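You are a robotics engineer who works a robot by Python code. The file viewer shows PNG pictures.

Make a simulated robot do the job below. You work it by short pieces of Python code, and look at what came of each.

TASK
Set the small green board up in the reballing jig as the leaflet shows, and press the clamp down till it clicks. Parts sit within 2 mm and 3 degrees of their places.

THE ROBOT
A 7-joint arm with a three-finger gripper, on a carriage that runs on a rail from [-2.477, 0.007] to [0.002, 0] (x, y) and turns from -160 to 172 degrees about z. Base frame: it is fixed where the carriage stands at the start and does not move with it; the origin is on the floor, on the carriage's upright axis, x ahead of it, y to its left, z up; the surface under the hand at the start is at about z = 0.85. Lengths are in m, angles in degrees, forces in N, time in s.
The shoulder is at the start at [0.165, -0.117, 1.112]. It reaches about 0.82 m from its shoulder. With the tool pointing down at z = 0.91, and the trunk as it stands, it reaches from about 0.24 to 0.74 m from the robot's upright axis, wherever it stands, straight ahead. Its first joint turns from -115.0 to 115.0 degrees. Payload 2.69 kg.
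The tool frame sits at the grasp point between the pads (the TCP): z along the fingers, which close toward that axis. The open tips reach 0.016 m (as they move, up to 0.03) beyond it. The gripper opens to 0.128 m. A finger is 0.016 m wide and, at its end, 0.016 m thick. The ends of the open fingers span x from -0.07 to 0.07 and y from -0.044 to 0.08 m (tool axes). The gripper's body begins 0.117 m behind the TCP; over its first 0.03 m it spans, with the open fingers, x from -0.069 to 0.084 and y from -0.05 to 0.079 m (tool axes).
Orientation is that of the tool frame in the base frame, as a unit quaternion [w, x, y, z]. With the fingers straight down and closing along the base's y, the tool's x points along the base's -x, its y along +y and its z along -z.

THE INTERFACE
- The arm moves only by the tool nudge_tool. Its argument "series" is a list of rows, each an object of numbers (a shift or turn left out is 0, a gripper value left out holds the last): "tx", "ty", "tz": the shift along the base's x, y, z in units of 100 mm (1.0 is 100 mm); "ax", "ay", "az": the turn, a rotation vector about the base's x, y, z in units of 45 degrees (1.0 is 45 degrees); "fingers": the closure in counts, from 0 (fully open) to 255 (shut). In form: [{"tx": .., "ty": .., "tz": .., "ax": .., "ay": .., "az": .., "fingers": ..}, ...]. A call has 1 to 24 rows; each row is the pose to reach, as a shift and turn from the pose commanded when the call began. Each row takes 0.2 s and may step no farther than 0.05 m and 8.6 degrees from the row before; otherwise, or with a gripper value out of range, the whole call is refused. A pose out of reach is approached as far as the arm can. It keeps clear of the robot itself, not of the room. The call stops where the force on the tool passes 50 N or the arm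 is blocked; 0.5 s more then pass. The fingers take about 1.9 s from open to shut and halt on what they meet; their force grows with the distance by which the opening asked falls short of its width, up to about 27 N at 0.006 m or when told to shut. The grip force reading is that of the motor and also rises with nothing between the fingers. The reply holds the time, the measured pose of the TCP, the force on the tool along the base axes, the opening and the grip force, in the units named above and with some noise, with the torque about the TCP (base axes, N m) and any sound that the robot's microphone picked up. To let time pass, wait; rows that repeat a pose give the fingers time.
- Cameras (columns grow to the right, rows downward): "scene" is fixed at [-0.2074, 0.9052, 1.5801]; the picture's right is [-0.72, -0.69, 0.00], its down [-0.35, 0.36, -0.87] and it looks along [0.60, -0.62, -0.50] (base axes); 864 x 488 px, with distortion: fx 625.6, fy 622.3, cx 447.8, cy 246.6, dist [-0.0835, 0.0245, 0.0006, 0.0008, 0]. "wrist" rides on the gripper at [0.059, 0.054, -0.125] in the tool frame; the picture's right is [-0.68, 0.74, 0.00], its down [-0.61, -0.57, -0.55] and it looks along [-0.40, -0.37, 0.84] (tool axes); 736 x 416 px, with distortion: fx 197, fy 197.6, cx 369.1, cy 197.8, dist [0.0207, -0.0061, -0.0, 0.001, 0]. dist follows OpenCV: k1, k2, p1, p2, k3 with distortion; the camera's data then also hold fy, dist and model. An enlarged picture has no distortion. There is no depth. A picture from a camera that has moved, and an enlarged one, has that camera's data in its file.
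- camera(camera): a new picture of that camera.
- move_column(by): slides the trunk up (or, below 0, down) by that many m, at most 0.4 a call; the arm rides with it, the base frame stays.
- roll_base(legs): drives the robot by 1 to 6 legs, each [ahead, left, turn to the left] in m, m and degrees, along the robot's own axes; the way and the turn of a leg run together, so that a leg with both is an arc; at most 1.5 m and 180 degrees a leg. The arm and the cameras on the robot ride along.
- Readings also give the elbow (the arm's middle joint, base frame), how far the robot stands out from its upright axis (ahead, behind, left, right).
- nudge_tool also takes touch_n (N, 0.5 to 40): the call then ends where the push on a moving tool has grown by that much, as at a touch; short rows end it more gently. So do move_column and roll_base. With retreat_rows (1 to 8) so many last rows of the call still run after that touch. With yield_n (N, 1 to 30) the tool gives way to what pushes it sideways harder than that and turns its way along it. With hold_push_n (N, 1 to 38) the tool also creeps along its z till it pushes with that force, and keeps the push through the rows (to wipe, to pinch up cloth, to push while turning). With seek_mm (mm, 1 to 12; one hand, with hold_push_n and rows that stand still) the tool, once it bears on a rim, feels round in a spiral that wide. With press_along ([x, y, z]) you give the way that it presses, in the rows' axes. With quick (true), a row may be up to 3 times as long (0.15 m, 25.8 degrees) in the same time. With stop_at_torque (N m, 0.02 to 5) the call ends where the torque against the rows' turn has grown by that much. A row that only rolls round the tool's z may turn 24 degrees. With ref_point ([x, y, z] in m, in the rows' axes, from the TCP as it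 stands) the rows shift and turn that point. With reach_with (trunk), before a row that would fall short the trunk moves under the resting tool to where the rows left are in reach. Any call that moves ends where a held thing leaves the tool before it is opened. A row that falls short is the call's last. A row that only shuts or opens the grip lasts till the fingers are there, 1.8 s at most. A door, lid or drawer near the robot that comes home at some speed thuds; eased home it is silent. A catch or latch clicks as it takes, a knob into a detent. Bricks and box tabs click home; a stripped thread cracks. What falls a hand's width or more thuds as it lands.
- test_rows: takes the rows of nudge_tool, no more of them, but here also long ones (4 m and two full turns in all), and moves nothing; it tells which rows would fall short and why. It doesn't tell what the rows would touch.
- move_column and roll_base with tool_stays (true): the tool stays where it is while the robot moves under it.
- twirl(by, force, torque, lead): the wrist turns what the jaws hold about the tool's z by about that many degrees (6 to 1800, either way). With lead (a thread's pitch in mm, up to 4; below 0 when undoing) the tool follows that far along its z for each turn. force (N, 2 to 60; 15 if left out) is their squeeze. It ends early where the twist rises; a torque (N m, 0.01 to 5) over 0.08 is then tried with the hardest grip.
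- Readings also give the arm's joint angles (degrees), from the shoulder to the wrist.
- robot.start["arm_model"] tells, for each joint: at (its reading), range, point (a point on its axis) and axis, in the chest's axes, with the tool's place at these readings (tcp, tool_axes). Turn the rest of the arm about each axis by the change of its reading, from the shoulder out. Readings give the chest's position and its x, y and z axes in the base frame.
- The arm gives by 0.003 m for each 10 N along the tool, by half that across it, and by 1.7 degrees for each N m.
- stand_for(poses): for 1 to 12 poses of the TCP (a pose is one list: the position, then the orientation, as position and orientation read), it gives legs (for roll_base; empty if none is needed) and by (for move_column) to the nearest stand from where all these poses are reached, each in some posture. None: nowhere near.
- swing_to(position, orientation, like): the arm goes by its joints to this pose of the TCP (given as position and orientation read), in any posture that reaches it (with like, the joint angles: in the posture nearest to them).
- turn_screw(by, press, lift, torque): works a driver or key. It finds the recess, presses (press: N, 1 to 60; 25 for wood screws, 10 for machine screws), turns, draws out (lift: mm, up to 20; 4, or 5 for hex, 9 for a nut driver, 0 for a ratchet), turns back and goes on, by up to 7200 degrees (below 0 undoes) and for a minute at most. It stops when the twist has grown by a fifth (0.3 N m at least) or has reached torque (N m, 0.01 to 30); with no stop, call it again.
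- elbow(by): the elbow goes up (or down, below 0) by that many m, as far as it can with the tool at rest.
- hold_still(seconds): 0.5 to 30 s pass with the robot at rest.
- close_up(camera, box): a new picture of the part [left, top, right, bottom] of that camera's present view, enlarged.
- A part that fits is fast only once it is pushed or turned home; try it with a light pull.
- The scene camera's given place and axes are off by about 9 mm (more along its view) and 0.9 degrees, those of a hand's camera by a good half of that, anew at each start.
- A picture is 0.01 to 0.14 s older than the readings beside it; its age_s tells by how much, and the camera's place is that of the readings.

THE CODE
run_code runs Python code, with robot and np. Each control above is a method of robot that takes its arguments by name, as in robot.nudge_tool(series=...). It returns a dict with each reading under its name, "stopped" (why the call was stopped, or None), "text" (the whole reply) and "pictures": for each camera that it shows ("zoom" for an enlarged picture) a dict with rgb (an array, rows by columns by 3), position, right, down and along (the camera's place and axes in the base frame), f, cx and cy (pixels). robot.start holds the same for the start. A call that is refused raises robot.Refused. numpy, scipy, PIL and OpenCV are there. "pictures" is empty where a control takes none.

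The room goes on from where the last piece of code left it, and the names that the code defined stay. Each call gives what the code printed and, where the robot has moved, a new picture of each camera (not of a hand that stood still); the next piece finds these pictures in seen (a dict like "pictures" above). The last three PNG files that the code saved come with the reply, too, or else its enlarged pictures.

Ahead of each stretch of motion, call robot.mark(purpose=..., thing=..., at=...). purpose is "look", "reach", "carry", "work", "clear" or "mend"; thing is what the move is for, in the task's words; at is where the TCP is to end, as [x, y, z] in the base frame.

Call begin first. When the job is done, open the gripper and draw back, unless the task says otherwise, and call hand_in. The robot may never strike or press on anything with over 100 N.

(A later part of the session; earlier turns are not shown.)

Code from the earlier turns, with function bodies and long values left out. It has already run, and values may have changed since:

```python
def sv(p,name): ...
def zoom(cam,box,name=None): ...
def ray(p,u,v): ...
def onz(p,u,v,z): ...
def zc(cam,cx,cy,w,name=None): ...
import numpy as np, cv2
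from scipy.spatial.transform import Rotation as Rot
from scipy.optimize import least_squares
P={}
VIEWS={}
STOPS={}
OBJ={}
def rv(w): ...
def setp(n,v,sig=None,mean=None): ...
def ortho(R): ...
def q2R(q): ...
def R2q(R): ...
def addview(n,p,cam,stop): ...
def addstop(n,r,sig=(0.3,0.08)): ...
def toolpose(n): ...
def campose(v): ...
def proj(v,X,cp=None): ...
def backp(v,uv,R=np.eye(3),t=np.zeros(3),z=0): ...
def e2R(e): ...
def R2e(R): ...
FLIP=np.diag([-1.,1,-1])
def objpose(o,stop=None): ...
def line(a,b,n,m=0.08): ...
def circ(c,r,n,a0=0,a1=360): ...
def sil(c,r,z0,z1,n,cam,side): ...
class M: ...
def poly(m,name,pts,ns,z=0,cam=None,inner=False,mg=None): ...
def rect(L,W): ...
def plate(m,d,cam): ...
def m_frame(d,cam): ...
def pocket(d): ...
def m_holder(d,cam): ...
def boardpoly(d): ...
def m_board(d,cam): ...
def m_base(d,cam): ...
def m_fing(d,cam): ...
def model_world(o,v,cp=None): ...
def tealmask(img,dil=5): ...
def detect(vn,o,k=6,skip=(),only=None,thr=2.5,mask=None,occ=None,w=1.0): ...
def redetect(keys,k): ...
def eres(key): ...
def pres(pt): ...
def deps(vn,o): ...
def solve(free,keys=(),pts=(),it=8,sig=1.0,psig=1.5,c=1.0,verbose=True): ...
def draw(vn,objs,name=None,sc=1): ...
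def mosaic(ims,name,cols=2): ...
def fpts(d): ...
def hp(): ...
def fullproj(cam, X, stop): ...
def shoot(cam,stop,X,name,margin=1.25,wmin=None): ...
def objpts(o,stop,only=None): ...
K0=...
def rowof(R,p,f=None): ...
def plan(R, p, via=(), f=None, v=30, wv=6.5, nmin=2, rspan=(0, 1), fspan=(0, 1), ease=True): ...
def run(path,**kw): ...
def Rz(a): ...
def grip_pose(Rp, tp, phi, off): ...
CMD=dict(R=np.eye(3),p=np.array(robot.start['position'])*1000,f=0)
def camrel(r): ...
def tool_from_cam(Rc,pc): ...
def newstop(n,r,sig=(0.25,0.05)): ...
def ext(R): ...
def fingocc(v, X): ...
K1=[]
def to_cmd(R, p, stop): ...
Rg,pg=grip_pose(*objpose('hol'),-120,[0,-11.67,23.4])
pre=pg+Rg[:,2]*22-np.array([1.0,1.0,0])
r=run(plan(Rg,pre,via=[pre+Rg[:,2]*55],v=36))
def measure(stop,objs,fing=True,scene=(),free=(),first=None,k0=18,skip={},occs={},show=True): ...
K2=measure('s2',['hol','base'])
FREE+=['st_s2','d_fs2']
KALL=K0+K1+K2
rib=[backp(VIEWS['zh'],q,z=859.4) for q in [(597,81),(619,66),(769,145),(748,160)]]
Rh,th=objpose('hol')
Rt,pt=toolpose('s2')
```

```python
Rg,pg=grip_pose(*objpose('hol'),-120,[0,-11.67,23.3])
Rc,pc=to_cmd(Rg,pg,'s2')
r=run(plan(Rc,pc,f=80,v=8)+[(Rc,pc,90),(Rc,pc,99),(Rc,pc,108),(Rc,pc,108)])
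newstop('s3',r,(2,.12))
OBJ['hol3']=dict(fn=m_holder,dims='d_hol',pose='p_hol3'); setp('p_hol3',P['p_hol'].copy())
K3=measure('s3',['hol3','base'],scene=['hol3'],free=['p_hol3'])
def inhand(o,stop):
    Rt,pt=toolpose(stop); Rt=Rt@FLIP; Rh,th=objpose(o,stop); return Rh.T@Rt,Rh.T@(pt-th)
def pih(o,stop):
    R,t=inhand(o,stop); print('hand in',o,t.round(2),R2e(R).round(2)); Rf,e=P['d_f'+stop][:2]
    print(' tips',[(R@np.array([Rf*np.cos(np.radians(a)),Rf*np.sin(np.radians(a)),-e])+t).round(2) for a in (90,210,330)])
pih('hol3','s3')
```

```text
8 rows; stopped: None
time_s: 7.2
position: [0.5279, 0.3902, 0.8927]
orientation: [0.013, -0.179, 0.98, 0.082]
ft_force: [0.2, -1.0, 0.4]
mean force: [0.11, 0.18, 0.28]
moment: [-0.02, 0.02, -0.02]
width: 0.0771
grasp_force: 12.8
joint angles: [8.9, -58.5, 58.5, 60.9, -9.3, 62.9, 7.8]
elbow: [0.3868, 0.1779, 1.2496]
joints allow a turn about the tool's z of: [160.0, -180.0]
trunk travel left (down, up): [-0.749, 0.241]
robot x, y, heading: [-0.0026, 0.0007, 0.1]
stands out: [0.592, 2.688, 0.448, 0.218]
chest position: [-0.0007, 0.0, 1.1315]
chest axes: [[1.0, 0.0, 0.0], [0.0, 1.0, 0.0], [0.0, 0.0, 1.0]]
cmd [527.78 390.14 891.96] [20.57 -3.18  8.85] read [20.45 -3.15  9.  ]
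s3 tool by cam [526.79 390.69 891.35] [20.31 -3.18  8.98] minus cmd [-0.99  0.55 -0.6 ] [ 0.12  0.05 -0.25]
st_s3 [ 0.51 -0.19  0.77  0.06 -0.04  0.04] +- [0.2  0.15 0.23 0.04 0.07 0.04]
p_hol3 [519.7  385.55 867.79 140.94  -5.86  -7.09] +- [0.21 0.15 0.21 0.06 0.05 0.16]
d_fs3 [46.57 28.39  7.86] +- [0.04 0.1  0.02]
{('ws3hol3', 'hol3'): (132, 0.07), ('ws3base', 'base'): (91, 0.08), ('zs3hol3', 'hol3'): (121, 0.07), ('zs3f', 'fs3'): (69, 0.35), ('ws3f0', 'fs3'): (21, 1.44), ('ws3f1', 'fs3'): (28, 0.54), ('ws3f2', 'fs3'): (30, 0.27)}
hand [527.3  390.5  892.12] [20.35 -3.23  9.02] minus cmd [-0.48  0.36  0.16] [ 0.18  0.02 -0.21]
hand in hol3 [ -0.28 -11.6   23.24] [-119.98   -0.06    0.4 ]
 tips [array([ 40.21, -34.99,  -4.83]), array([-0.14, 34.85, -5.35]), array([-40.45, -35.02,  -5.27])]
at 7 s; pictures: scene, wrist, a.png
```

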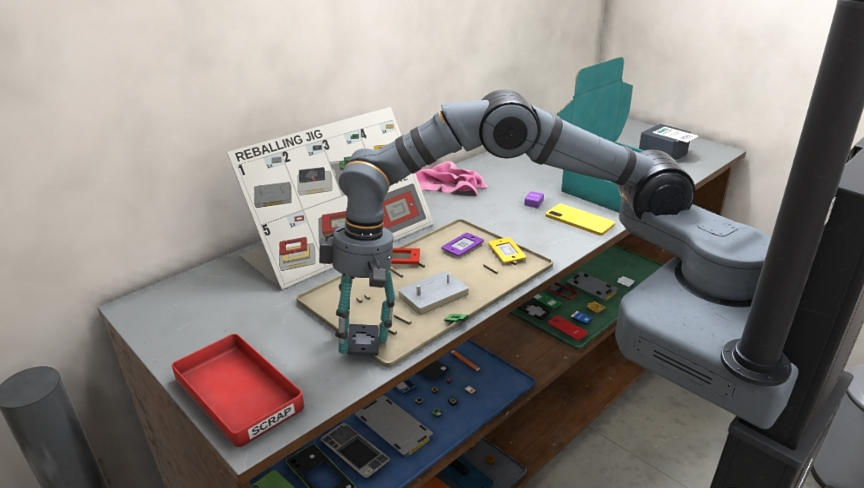

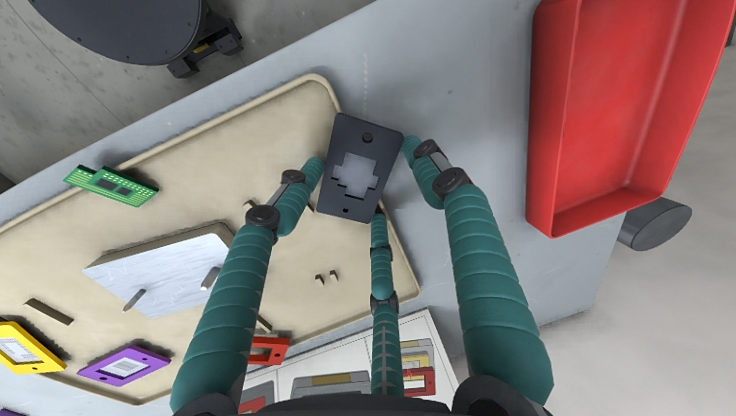

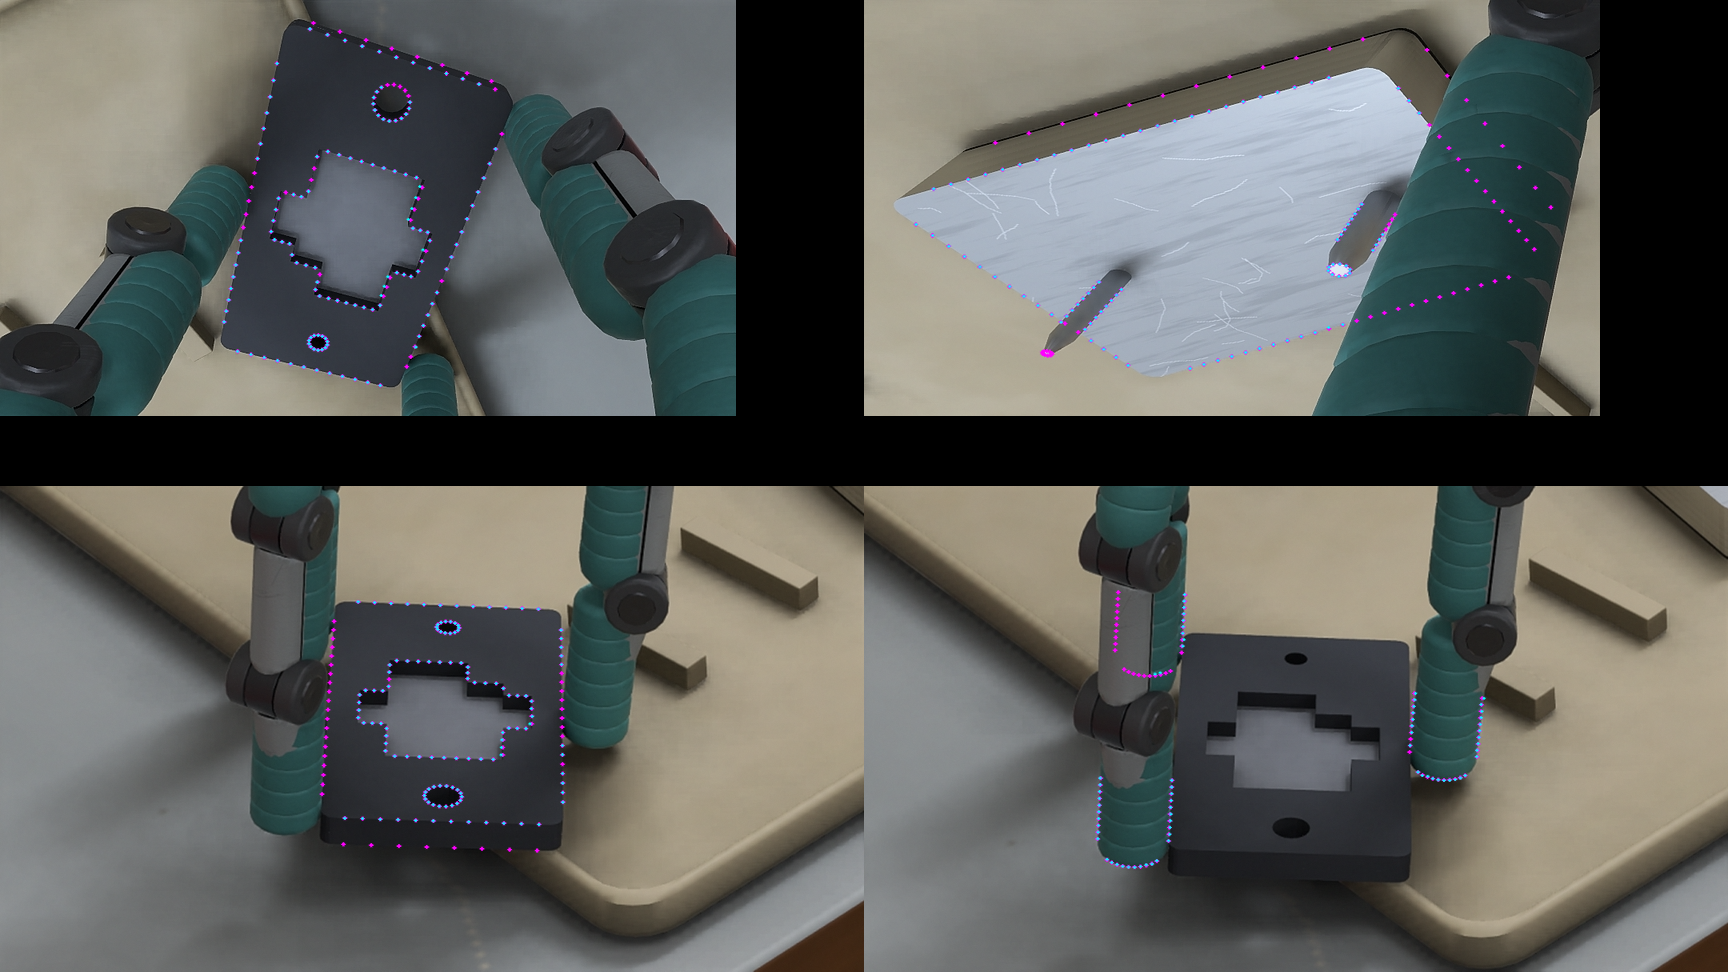

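```python
def place_pose(o,stop,ref,z,dxy=(0,0),yaw=0):
    Rr,tr=objpose(ref,stop); Ri,ti=inhand(o,stop); Rp=Rr@Rz(yaw); tp=tr+Rr@np.array([*dxy,z],float)
    return Rp@Ri,tp+Rp@ti
Rp,pp=place_pose('hol3','s3','base',32)
robot.mark(purpose='carry',thing='dark board holder, onto the pins of the jig base',at=list(place_pose('hol3','s3','base',7)[1]/1000))
pc=pp-np.array([0.5,0.3,0])
path=plan(Rp,pc,via=[CMD['p']+[0,0,70],pc+[0,0,42]],v=28,wv=7.5,rspan=(0.06,0.92))
r=run(path)
newstop('s4',r,(2,.12))
def carried(new,old,sold,snew):
    Ri,ti=inhand(old,sold); Rt,pt=toolpose(snew); Rt=Rt@FLIP; R=Rt@Ri.T; t=pt-R@ti
    OBJ[new]=dict(fn=OBJ[old]['fn'],dims=OBJ[old]['dims'],pose='p_'+new); setp('p_'+new,[*t,*R2e(R)],[5,5,5,5,5,5])
def boxocc(*objs,m=1.0):
    def f(v,X):
        occ=fingocc(v,X); c=campose(v)[1]
        for o in objs:
            R,t=objpose(o,v['stop']); L,W,T=P[OBJ[o]['dims']][:3]; a=R.T@(c-t); D=(X-t)@R-a
            t1=(np.array([-L/2-m,-W/2-m,-T+0.3])-a)/D; t2=(np.array([L/2+m,W/2+m,0])-a)/D
            lo=np.minimum(t1,t2).max(1); hi=np.maximum(t1,t2).min(1); occ|=(lo<hi)&(lo<1)
        return occ
    return f
carried('hol4','hol3','s3','s4')
K4=measure('s4',['hol4','base','brd'],scene=['hol4'],free=['p_hol4'],occs={'base':boxocc('hol4',m=2)})
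pih('hol4','s4')
def rel(o,ref,stop=None):
    Rr,tr=objpose(ref,stop); R,t=objpose(o,stop); print(o,'in',ref,(Rr.T@(t-tr)).round(2),R2e(Rr.T@R).round(2))
rel('hol4','base')
```

```text
13 rows; stopped: None
time_s: 10.2
position: [0.552, 0.186, 0.9239]
orientation: [0.001, 0.333, 0.943, 0.003]
ft_force: [-0.1, 0.8, -1.2]
moment: [-0.03, 0.04, 0.02]
width: 0.0771
grasp_force: 12.8
joint angles: [29.0, -65.4, 45.2, 79.9, -17.2, 63.9, 58.0]
elbow: [0.3829, 0.0607, 1.3113]
joints allow a turn about the tool's z of: [110.0, -230.0]
trunk travel left (down, up): [-0.749, 0.241]
robot x, y, heading: [-0.0026, 0.0007, 0.1]
stands out: [0.624, 2.688, 0.288, 0.219]
chest position: [0.0002, 0.0007, 1.1326]
chest axes: [[1.0, 0.0, -0.0001], [0.0, 1.0, -0.0001], [0.0001, 0.0001, 1.0]]
cmd [552.68 186.17 924.15] [-38.99  -0.07   0.4 ] read [-38.9    0.01   0.36]
s4 tool by cam [551.5  186.85 924.14] [-39.    -0.01   0.4 ] minus cmd [-1.17  0.68 -0.01] [ 0.03  0.04 -0.01]
st_s4 [ 0.44 -0.04  0.15  0.02 -0.03  0.03] +- [0.08 0.08 0.1  0.08 0.06 0.03]
p_hol4 [540.58 188.94 901.01  81.01  -0.     0.08] +- [0.07 0.07 0.07 0.07 0.08 0.1 ]
d_fs4 [46.44 28.36  7.87] +- [0.04 0.1  0.02]
{('ws4hol4', 'hol4'): (139, 0.07), ('ws4base', 'base'): (47, 0.23), ('ws4brd', 'brd'): (65, 0.2), ('zs4hol4', 'hol4'): (103, 0.09), ('zs4f', 'fs4'): (79, 0.47), ('ws4f0', 'fs4'): (22, 1.24), ('ws4f1', 'fs4'): (30, 0.58), ('ws4f2', 'fs4'): (30, 0.19)}
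hand [551.94 186.81 924.28] [-38.97  -0.02   0.43] minus cmd [-0.73  0.64  0.13] [0.05 0.01 0.02]
hand in hol4 [ -0.33 -11.52  23.29] [-119.97   -0.1     0.47]
 tips [array([ 40.08, -34.87,  -4.69]), array([-0.17, 34.76, -5.33]), array([-40.36, -34.91,  -5.2 ])]
hol4 in base [ 0.18  1.23 32.1 ] [ 0.01 -0.    0.09]
at 10 s; pictures: scene, wrist, a.png
```

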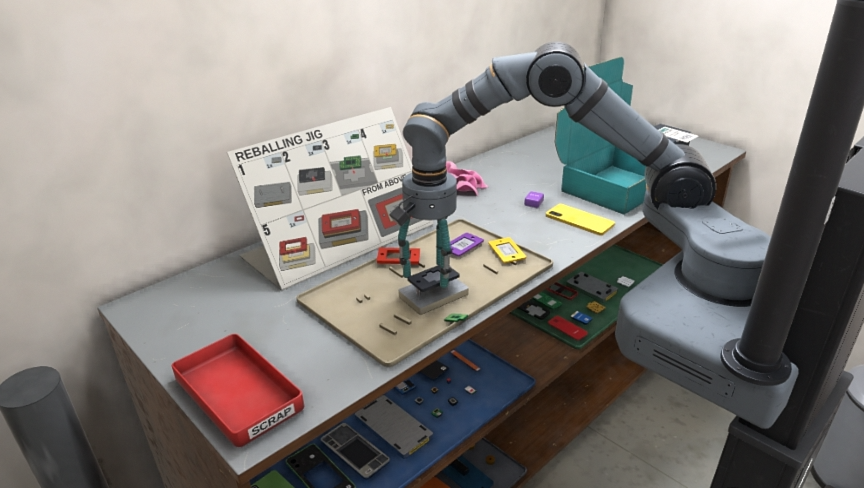

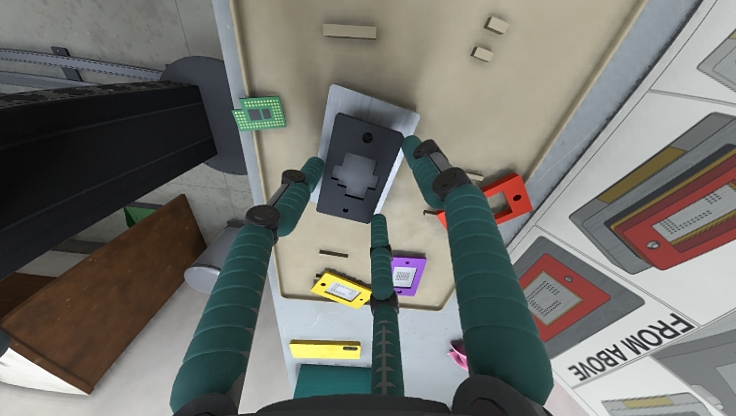

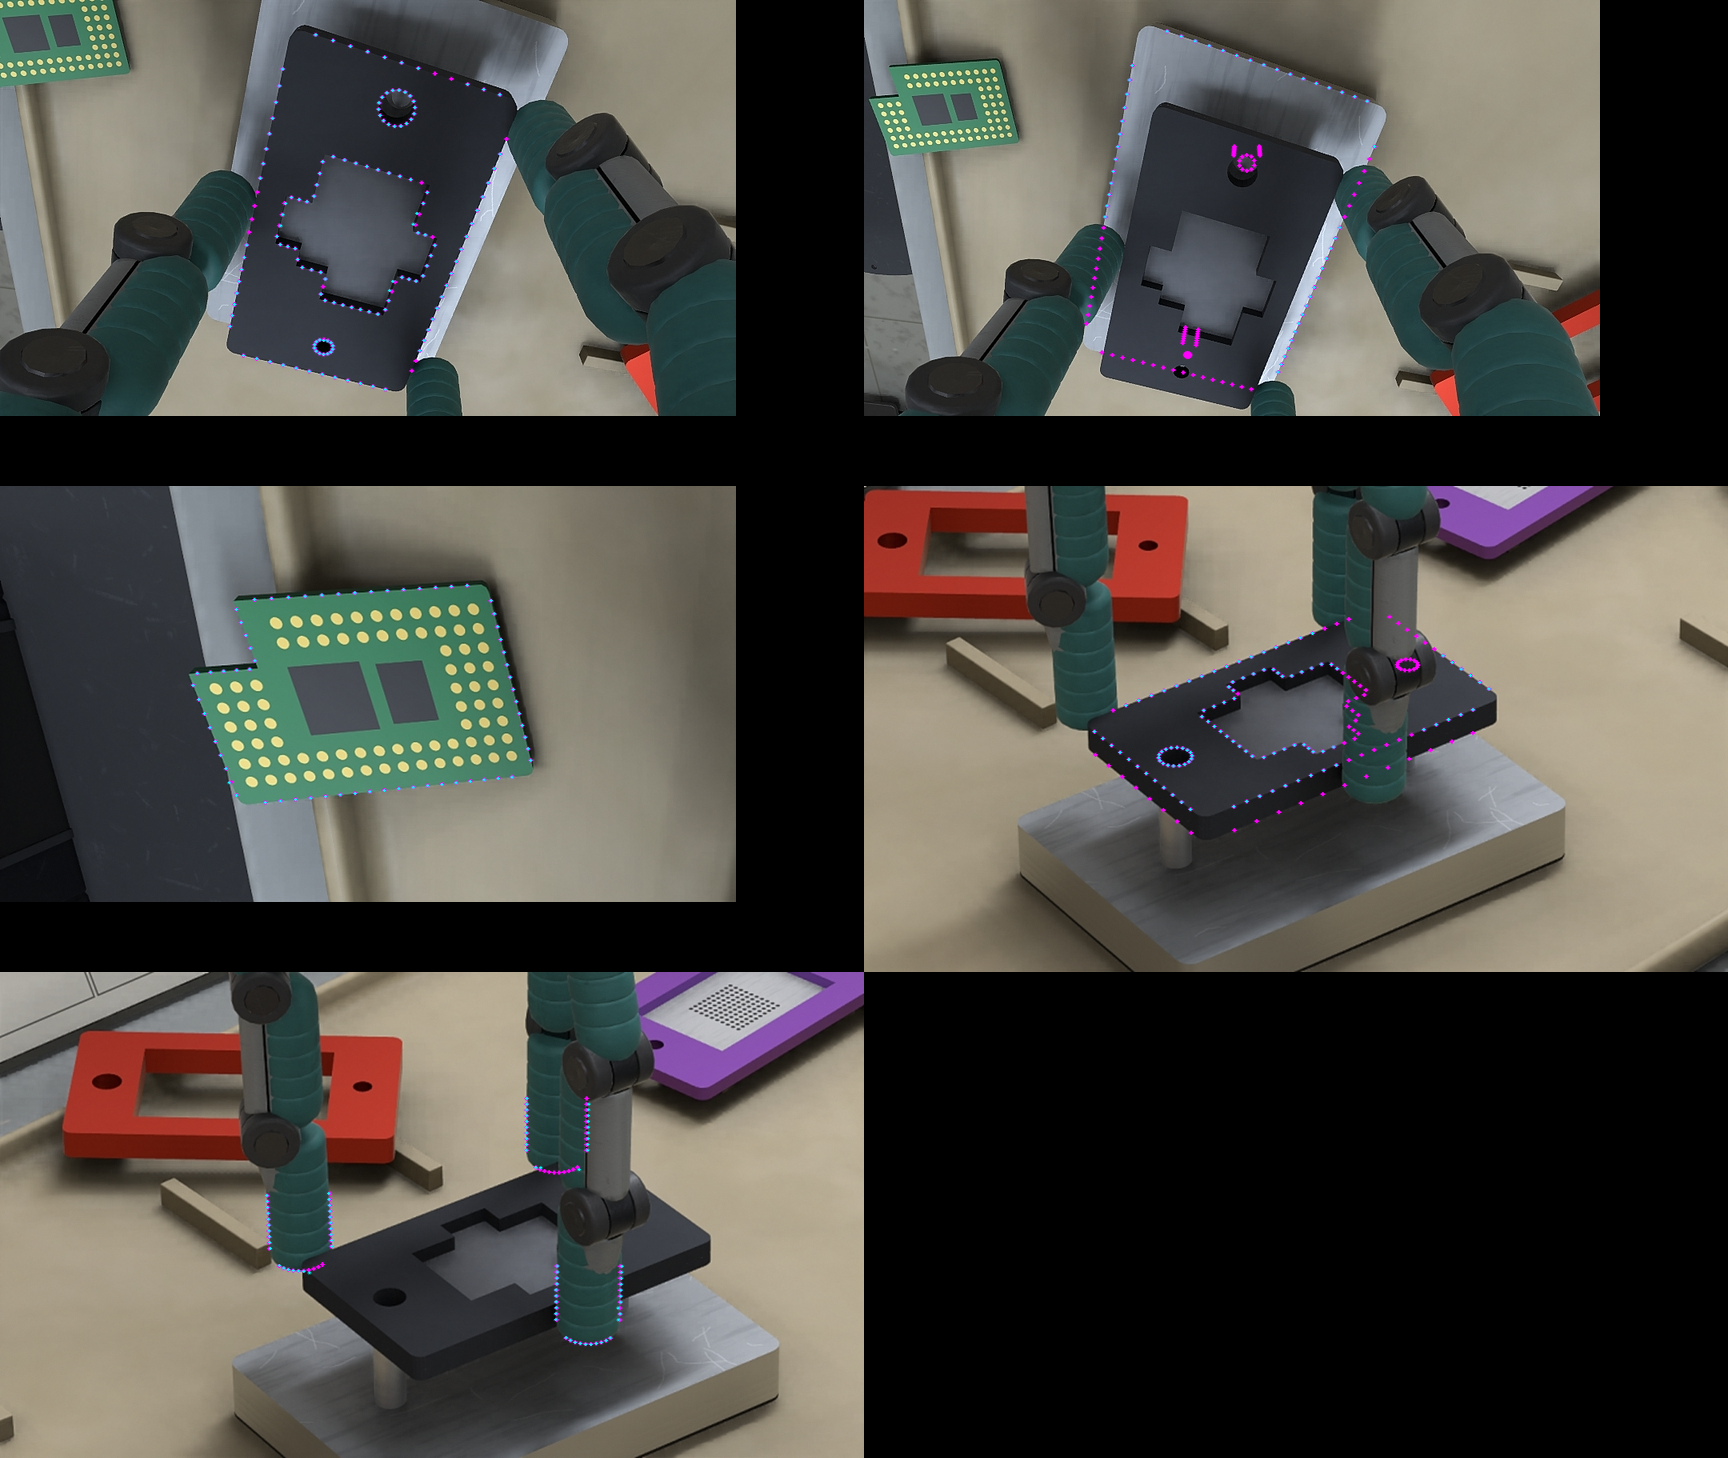

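```python
FREE+=['st_s3','d_fs3','p_hol3','st_s4','d_fs4','p_hol4']; KALL+=K3+K4
detect('zs3f','fs3',k=3,skip=('f2','e2')); detect('zs4f','fs4',k=3,skip=('f2','e2','e0'))
solve(FREE,KALL,c=0.7,verbose=False)
for n in ('scene','wrist','p_base','p_brd','d_brd','d_hol'): print(n,P[n].round(2))
rel('hol4','base')
R1,p1=to_cmd(*place_pose('hol4','s4','base',29.5),'s4'); R2,p2=to_cmd(*place_pose('hol4','s4','base',6.8),'s4')
path=[(R1,p1,None)]+[(R2,p1+(p2-p1)*s,None) for s in (0.1,0.22,0.36,0.52,0.68,0.82,0.93,1)]
r=run(path,touch_n=5)
newstop('s5',r,(2,.12)); carried('hol5','hol4','s4','s5')
OBJ['base5']=dict(fn=m_base,dims='d_base',pose='p_base5'); setp('p_base5',P['p_base'].copy(),[2,2,.03,2,.02,.02])
K5=measure('s5',['hol5','base5','brd'],scene=['hol5','base5'],free=['p_hol5','p_base5'],occs={'base5':boxocc('hol5',m=2)},fing=False)
P['d_fs5'][:]=P['d_fs4']; pih('hol5','s5'); rel('hol5','base5'); rel('base5','base')
```

```text
scene [ 2.39  4.55 -0.94 -0.39 -0.74 -0.34]
wrist [ 1.92 -0.61 -3.96 -0.06 -0.36 -0.05]
p_base [541.5  188.6  868.92  80.98   0.    -0.  ]
p_brd [448.76 219.92 863.53   9.97  19.19   3.41]
d_brd [ 40.08  26.09   3.85 -11.65   4.63]
d_hol [ 92.    54.01   7.     2.68   4.2   40.7   26.67 -11.95   4.94   6.95  19.96]
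hol4 in base [ 0.18  1.16 32.05] [0.01 0.02 0.07]
9 rows; stopped: None
time_s: 12.3
position: [0.5539, 0.1867, 0.8994]
orientation: [0.001, 0.333, 0.943, 0.003]
ft_force: [0.0, -0.7, -1.6]
moment: [0.02, -0.01, -0.01]
width: 0.0764
grasp_force: 12.0
joint angles: [29.4, -65.8, 48.3, 80.2, -15.9, 59.8, 59.2]
elbow: [0.3875, 0.0637, 1.2981]
joints allow a turn about the tool's z of: [110.0, -230.0]
trunk travel left (down, up): [-0.749, 0.241]
robot x, y, heading: [-0.0026, 0.0007, 0.1]
stands out: [0.626, 2.688, 0.288, 0.219]
chest position: [0.0, 0.0006, 1.1326]
chest axes: [[1.0, 0.0, 0.0001], [0.0, 1.0, 0.0], [-0.0001, 0.0, 1.0]]
cmd [553.76 185.81 898.92] [-39.    -0.12   0.45] read [-38.9    0.01   0.36]
s5 tool by cam [553.4  187.92 900.02] [-38.85  -0.     0.41] minus cmd [-0.36  2.11  1.1 ] [0.04 0.12 0.15]
st_s5 [-0.3  -1.18 -0.65 -0.01 -0.02 -0.04] +- [0.07 0.07 0.11 0.08 0.07 0.04]
p_hol5 [541.73 188.87 876.23  81.05   0.07   0.07] +- [0.06 0.07 0.07 0.08 0.08 0.11]
p_base5 [541.62 188.67 868.93  81.    -0.     0.  ] +- [0.05 0.05 0.03 0.08 0.02 0.02]
{('ws5hol5', 'hol5'): (125, 0.08), ('ws5base5', 'base5'): (80, 0.1), ('ws5brd', 'brd'): (65, 0.19), ('zs5hol5', 'hol5'): (96, 0.05), ('zs5base5', 'base5'): (85, 0.11)}
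hand [553.09 186.74 899.37] [-38.89  -0.02   0.41] minus cmd [-0.67  0.93  0.45] [0.03 0.1  0.12]
hand in hol5 [ -0.37 -11.52  23.15] [-119.94   -0.05    0.5 ]
 tips [array([ 40.07, -34.84,  -4.81]), array([-0.21, 34.75, -5.46]), array([-40.34, -34.93,  -5.39])]
hol5 in base5 [ 0.22 -0.08  7.3 ] [0.05 0.07 0.07]
base5 in base [ 0.08 -0.11  0.01] [ 0.02 -0.    0.  ]
at 12 s; pictures: scene, wrist, a.png
```

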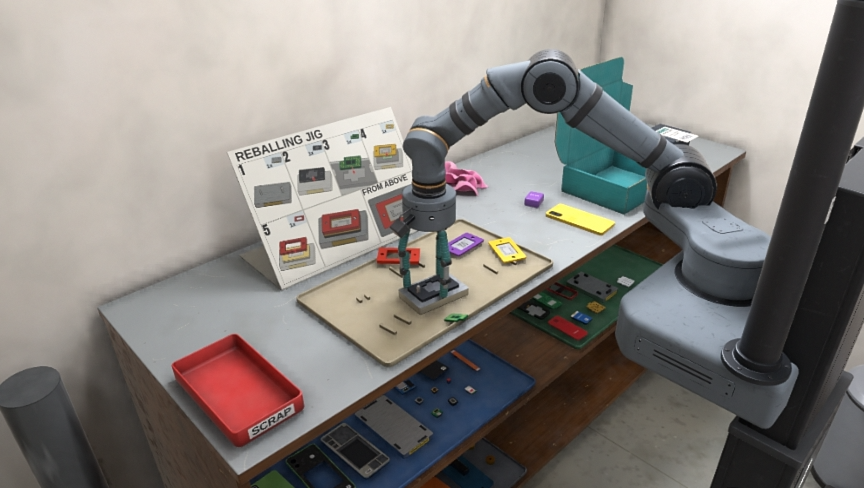

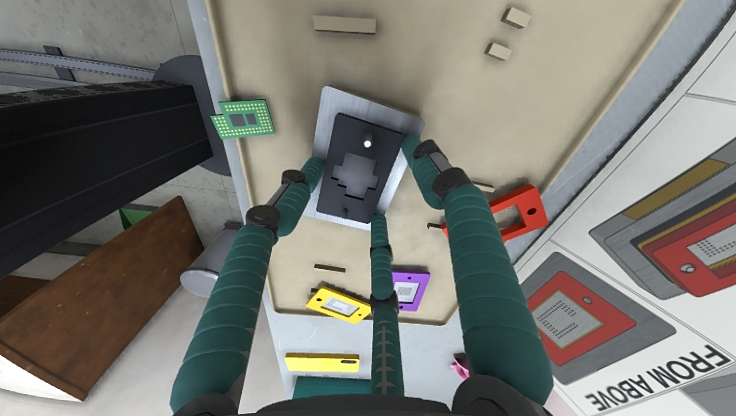

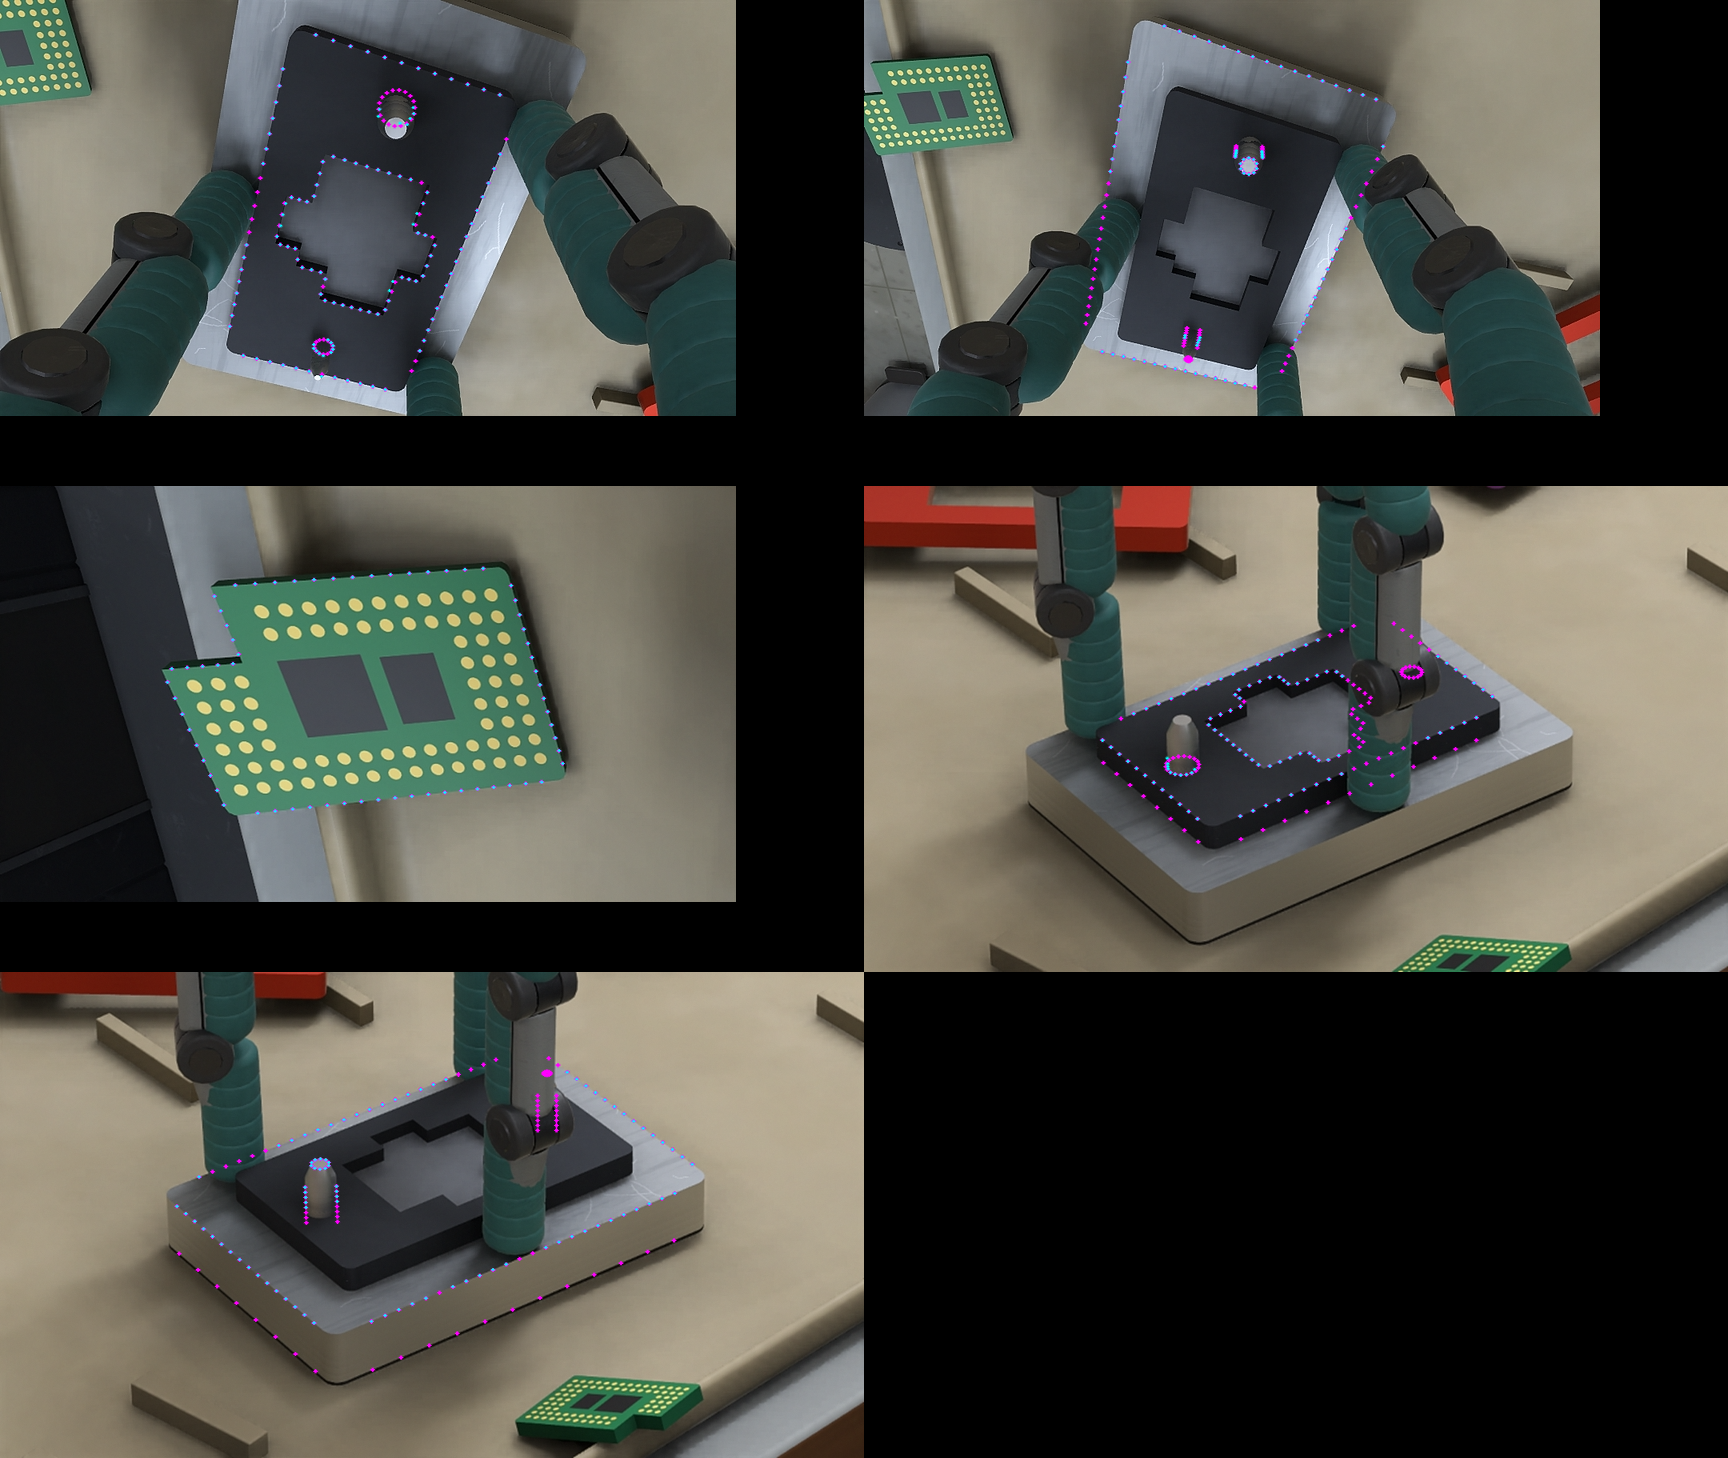

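```python
from scipy.optimize import brentq
Rb_,tb_=objpose('brd')
def low(o,rc):
    R,t=objpose(o); L,W,T=P[OBJ[o]['dims']][:3]
    return [round(float((R@np.array([*q,-T])+t)[2]-rc*np.hypot(*R[2,:2])),2) for q in rect(L-2*rc,W-2*rc)]
print('lowest corners: board',low('brd',1.5),'holder',low('hol',4),'yel',low('yel',4),'red',low('red',4),'pur',low('pur',4))
FLOOR=852.85
A=np.array([-19.6,12.6]); R60=Rz(60)[:2,:2]
s=brentq(lambda s:np.linalg.norm(A+R60@np.array([s,-33.6])-[18.5,11.5])-9.5,22,35)
B=A+[s,-33.6]; C=A+R60@(B-A); G=(A+B+C)/3; RB=np.linalg.norm(A-G); phiB=np.degrees(np.arctan2(*(C-G)[::-1]))-90
print(A,B,C,G,RB,phiB)
# finger extension against radius
Rs=[P[n][0] for n in ('d_f0','d_fs2','d_fs4')]; es=[P[n][1] for n in ('d_f0','d_fs2','d_fs4')]; print(Rs,es,P['fround'])
fx=least_squares(lambda x:[x[0]-x[1]*(1-np.sqrt(1-((R-x[2])/x[1])**2))-e for R,e in zip(Rs,es)],[30,60,33]).x; print(fx)
def ext(R): return fx[0]-fx[1]*(1-np.sqrt(1-((R-fx[2])/fx[1])**2))
def board_grip(dA,dB,dC):
    T3=np.array([[*A,-dA],[*B,-dB],[*C,-dC]]); n=np.cross(T3[1]-T3[0],T3[2]-T3[0]); n/=np.linalg.norm(n); g=T3.mean(0)
    y=T3[2]-g; y/=np.linalg.norm(y); Ri=np.c_[np.cross(y,n),y,n]
    return Ri,g+n*ext(RB)
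def tipsof(R,p,Rf): return [R@np.array([Rf*np.cos(np.radians(a)),Rf*np.sin(np.radians(a)),-ext(Rf)])+p for a in (90,210,330)]
for d in [(2.5,2.5,2.5),(2.7,2.7,1.8),(2.9,2.6,1.7),(2.8,2.8,1.5)]:
    Ri,ti=board_grip(*d); R=Rb_@Ri; p=tb_+Rb_@ti
    print(d,R2e(Ri).round(1),[[round(float(q[2]-8*np.hypot(*R[:2,2])-FLOOR),2) for q in tipsof(R,p,RB+o)] for o in (0,1.5,3)])
zz=zc('scene',407,272,40,'a.png'); zz=zc('wrist',355,172,90,'b.png'); addview('wpk',zz,'wrist','s5')
```

```text
lowest corners: board [864.84, 852.65, 853.95, 866.14] holder [858.71, 867.27, 861.53, 852.97] yel [860.37, 859.4, 860.93, 861.9] red [860.57, 862.06, 861.24, 859.76] pur [859.9, 859.85, 859.81, 859.86]
[-19.6  12.6] [  7.9972 -21.    ] [23.2971 19.6999] [3.8981 3.7666] 25.103561083954006 -50.60217401405222
[np.float64(72.01801445514931), np.float64(56.313955927153394), np.float64(46.42421933310116)] [np.float64(16.160019116351787), np.float64(25.234746868220316), np.float64(28.376476689700617)] [2.3674]
[30.1    66.0448 31.4348]
(2.5, 2.5, 2.5) [-50.6   0.    0. ] [[-0.9, 12.8, 1.84], [-1.35, 13.18, 1.56], [-1.76, 13.58, 1.31]]
(2.7, 2.7, 1.8) [-50.6  -0.    1.4] [[-0.12, 12.73, 1.77], [-0.54, 13.08, 1.47], [-0.92, 13.47, 1.2]]
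(2.9, 2.6, 1.7) [-50.6  -0.4   1.6] [[0.03, 12.6, 1.92], [-0.38, 12.94, 1.63], [-0.75, 13.32, 1.36]]
(2.8, 2.8, 1.5) [-50.6   0.    2. ] [[0.21, 12.68, 1.72], [-0.19, 13.03, 1.41], [-0.56, 13.41, 1.14]]
at 12 s; pictures: a.png, b.png
```

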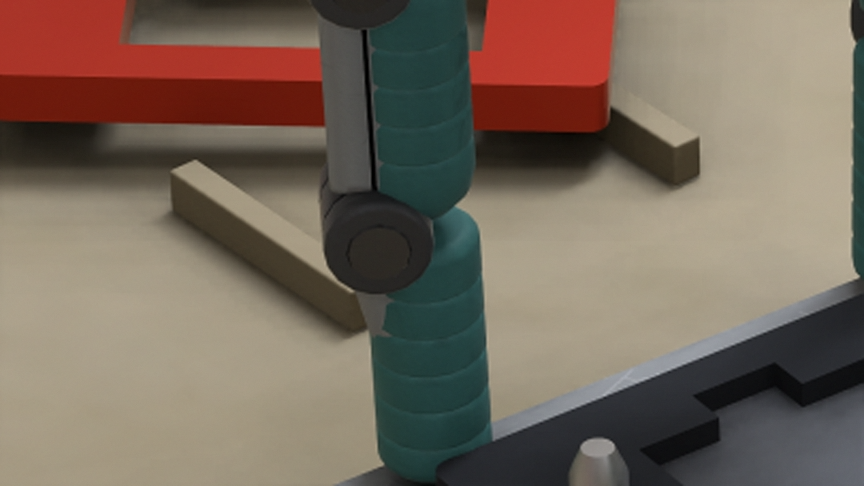

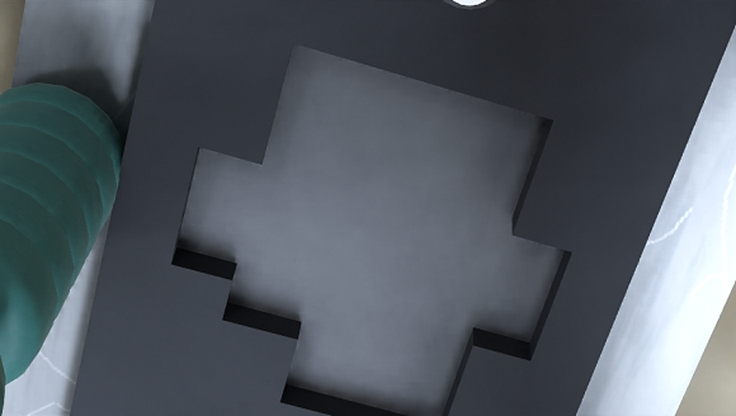

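```python
def clearance(path,stack,f0=None,base='base5'):
    # least gap (mm) of the finger ends to base, stack and pins along a path
    Rr,tr=objpose(base); out=[]; prev=(CMD['R'],CMD['p'],CMD['f'] if f0 is None else f0)
    for R,p,f in path:
        f=prev[2] if f is None else f; best=1e9
        for ff in (f,prev[2]):
            for s in (0.5,1):
                for q in tipsof(R,prev[1]+(p-prev[1])*s,72-ff*0.2565):
                    ring=(circ([0,0,0],8,16)[0]@R.T+q-tr)@Rr
                    for hx,hy,z,cx in ((60,40,0,0),(46,27,stack,0),(4,4,21,36),(2.5,2.5,21,-36)):
                        d=np.linalg.norm(np.maximum(np.c_[abs(ring[:,0]-cx)-hx,abs(ring[:,1])-hy,ring[:,2]-z],0),axis=1).min(); best=min(best,d)
        out.append(round(float(best),1)); prev=(R,p,f)
    return out
R0,p0=CMD['R'],CMD['p'].copy()
robot.mark(purpose='clear',thing='dark board holder',at=list((p0+[0,0,26])/1000))
r=run([(R0,p0,86),(R0,p0+[0,0,4],86),(R0,p0+[0,0,14],86),(R0,p0+[0,0,26],86)])
Ri,ti=board_grip(2.9,2.9,2.0); Rg=Rb_@Ri; pg=tb_+Rb_@ti
robot.mark(purpose='reach',thing='small green board',at=list(pg/1000))
pre=pg+Rg[:,2]*12-np.array([-0.5,0.8,0.3])
path=plan(Rg,pre,via=[CMD['p']+[-15,5,22],pre+Rg[:,2]*48],f=168,v=24,rspan=(0.1,0.95),fspan=(0,0.7))
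cl=clearance(path,7); print(cl)
assert min(cl)>6
r=run(path)
newstop('s6',r,(2,.12))
OBJ['holS']=dict(fn=m_holder,dims='d_hol',pose='p_holS'); setp('p_holS',P['p_hol5']-[0,0,0.3,0,0,0],[2,2,1,2,.5,.5])
K6=measure('s6',['brd','base5','holS'],scene=['brd'],free=['p_holS'],occs={'base5':boxocc('holS',m=2)},skip={'holS':('h',)})
pih('brd','s6'); rel('holS','base5')
```

```text
4 rows; stopped: None
time_s: 13.7
position: [0.5537, 0.1864, 0.9251]
orientation: [0.002, 0.333, 0.943, 0.004]
ft_force: [0.5, 0.3, -0.3]
moment: [-0.02, -0.02, 0.01]
width: 0.0845
grasp_force: 0.0
joint angles: [28.4, -64.6, 45.2, 79.9, -17.1, 63.7, 57.7]
elbow: [0.3829, 0.0591, 1.3094]
joints allow a turn about the tool's z of: [110.0, -230.0]
trunk travel left (down, up): [-0.749, 0.241]
robot x, y, heading: [-0.0027, 0.0007, 0.1]
stands out: [0.626, 2.688, 0.288, 0.218]
chest position: [0.0, 0.0007, 1.1326]
chest axes: [[1.0, 0.0, 0.0], [0.0, 1.0, -0.0001], [0.0, 0.0001, 1.0]]
cmd [553.76 185.81 924.92] [-39.    -0.12   0.45] read [-38.9   -0.06   0.51]
[22.0, 16.1, 14.8, 18.4, 19.8, 21.4, 26.6]
7 rows; stopped: None
time_s: 15.6
position: [0.4641, 0.2234, 0.8976]
orientation: [-0.156, 0.35, 0.922, -0.048]
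ft_force: [0.5, 0.2, 0.3]
moment: [-0.02, 0.03, 0.0]
width: 0.0435
grasp_force: 0.1
joint angles: [21.9, -60.3, 50.8, 79.5, -7.6, 76.1, 50.9]
elbow: [0.3979, 0.0947, 1.2873]
joints allow a turn about the tool's z of: [120.0, -220.0]
trunk travel left (down, up): [-0.749, 0.241]
robot x, y, heading: [-0.0026, 0.0007, 0.1]
stands out: [0.609, 2.688, 0.324, 0.219]
chest position: [0.0001, 0.0007, 1.1326]
chest axes: [[1.0, 0.0, 0.0], [0.0, 1.0, -0.0001], [0.0, 0.0001, 1.0]]
cmd [464.76 222.65 899.32] [-42.89  14.6  -11.67] read [-43.11  14.73 -11.81]
s6 tool by cam [464.8  224.44 898.73] [-43.06  14.74 -11.69] minus cmd [ 0.04  1.79 -0.58] [ 0.08  0.12 -0.16]
st_s6 [-0.34 -0.89 -1.62 -0.02  0.02  0.  ] +- [0.05 0.05 0.08 0.08 0.05 0.03]
p_holS [541.79 188.95 876.01  81.05   0.07   0.06] +- [0.23 0.32 0.47 0.21 0.34 0.38]
d_fs6 [30.06 30.39  7.86] +- [0.04 0.09 0.02]
{('ws6brd', 'brd'): (59, 0.09), ('ws6base5', 'base5'): (62, 0.11), ('ws6holS', 'holS'): (44, 0.02), ('zs6brd', 'brd'): (40, 0.11), ('zs6f', 'fs6'): (77, 0.31), ('ws6f0', 'fs6'): (20, 1.33), ('ws6f1', 'fs6'): (30, 0.68), ('ws6f2', 'fs6'): (30, 0.25)}
hand [464.46 223.55 897.11] [-43.06  14.74 -11.73] minus cmd [-0.3   0.9  -2.21] [ 0.05  0.14 -0.16]
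hand in brd [ 4.15  3.06 36.88] [-50.73   0.17   1.35]
 tips [array([27.92, 22.61,  7.22]), array([-23.46,  14.23,   6.23]), array([  9.49, -26.08,   6.07])]
holS in base5 [ 0.31 -0.12  7.08] [0.05 0.07 0.06]
at 16 s; pictures: scene, wrist, a.png
```

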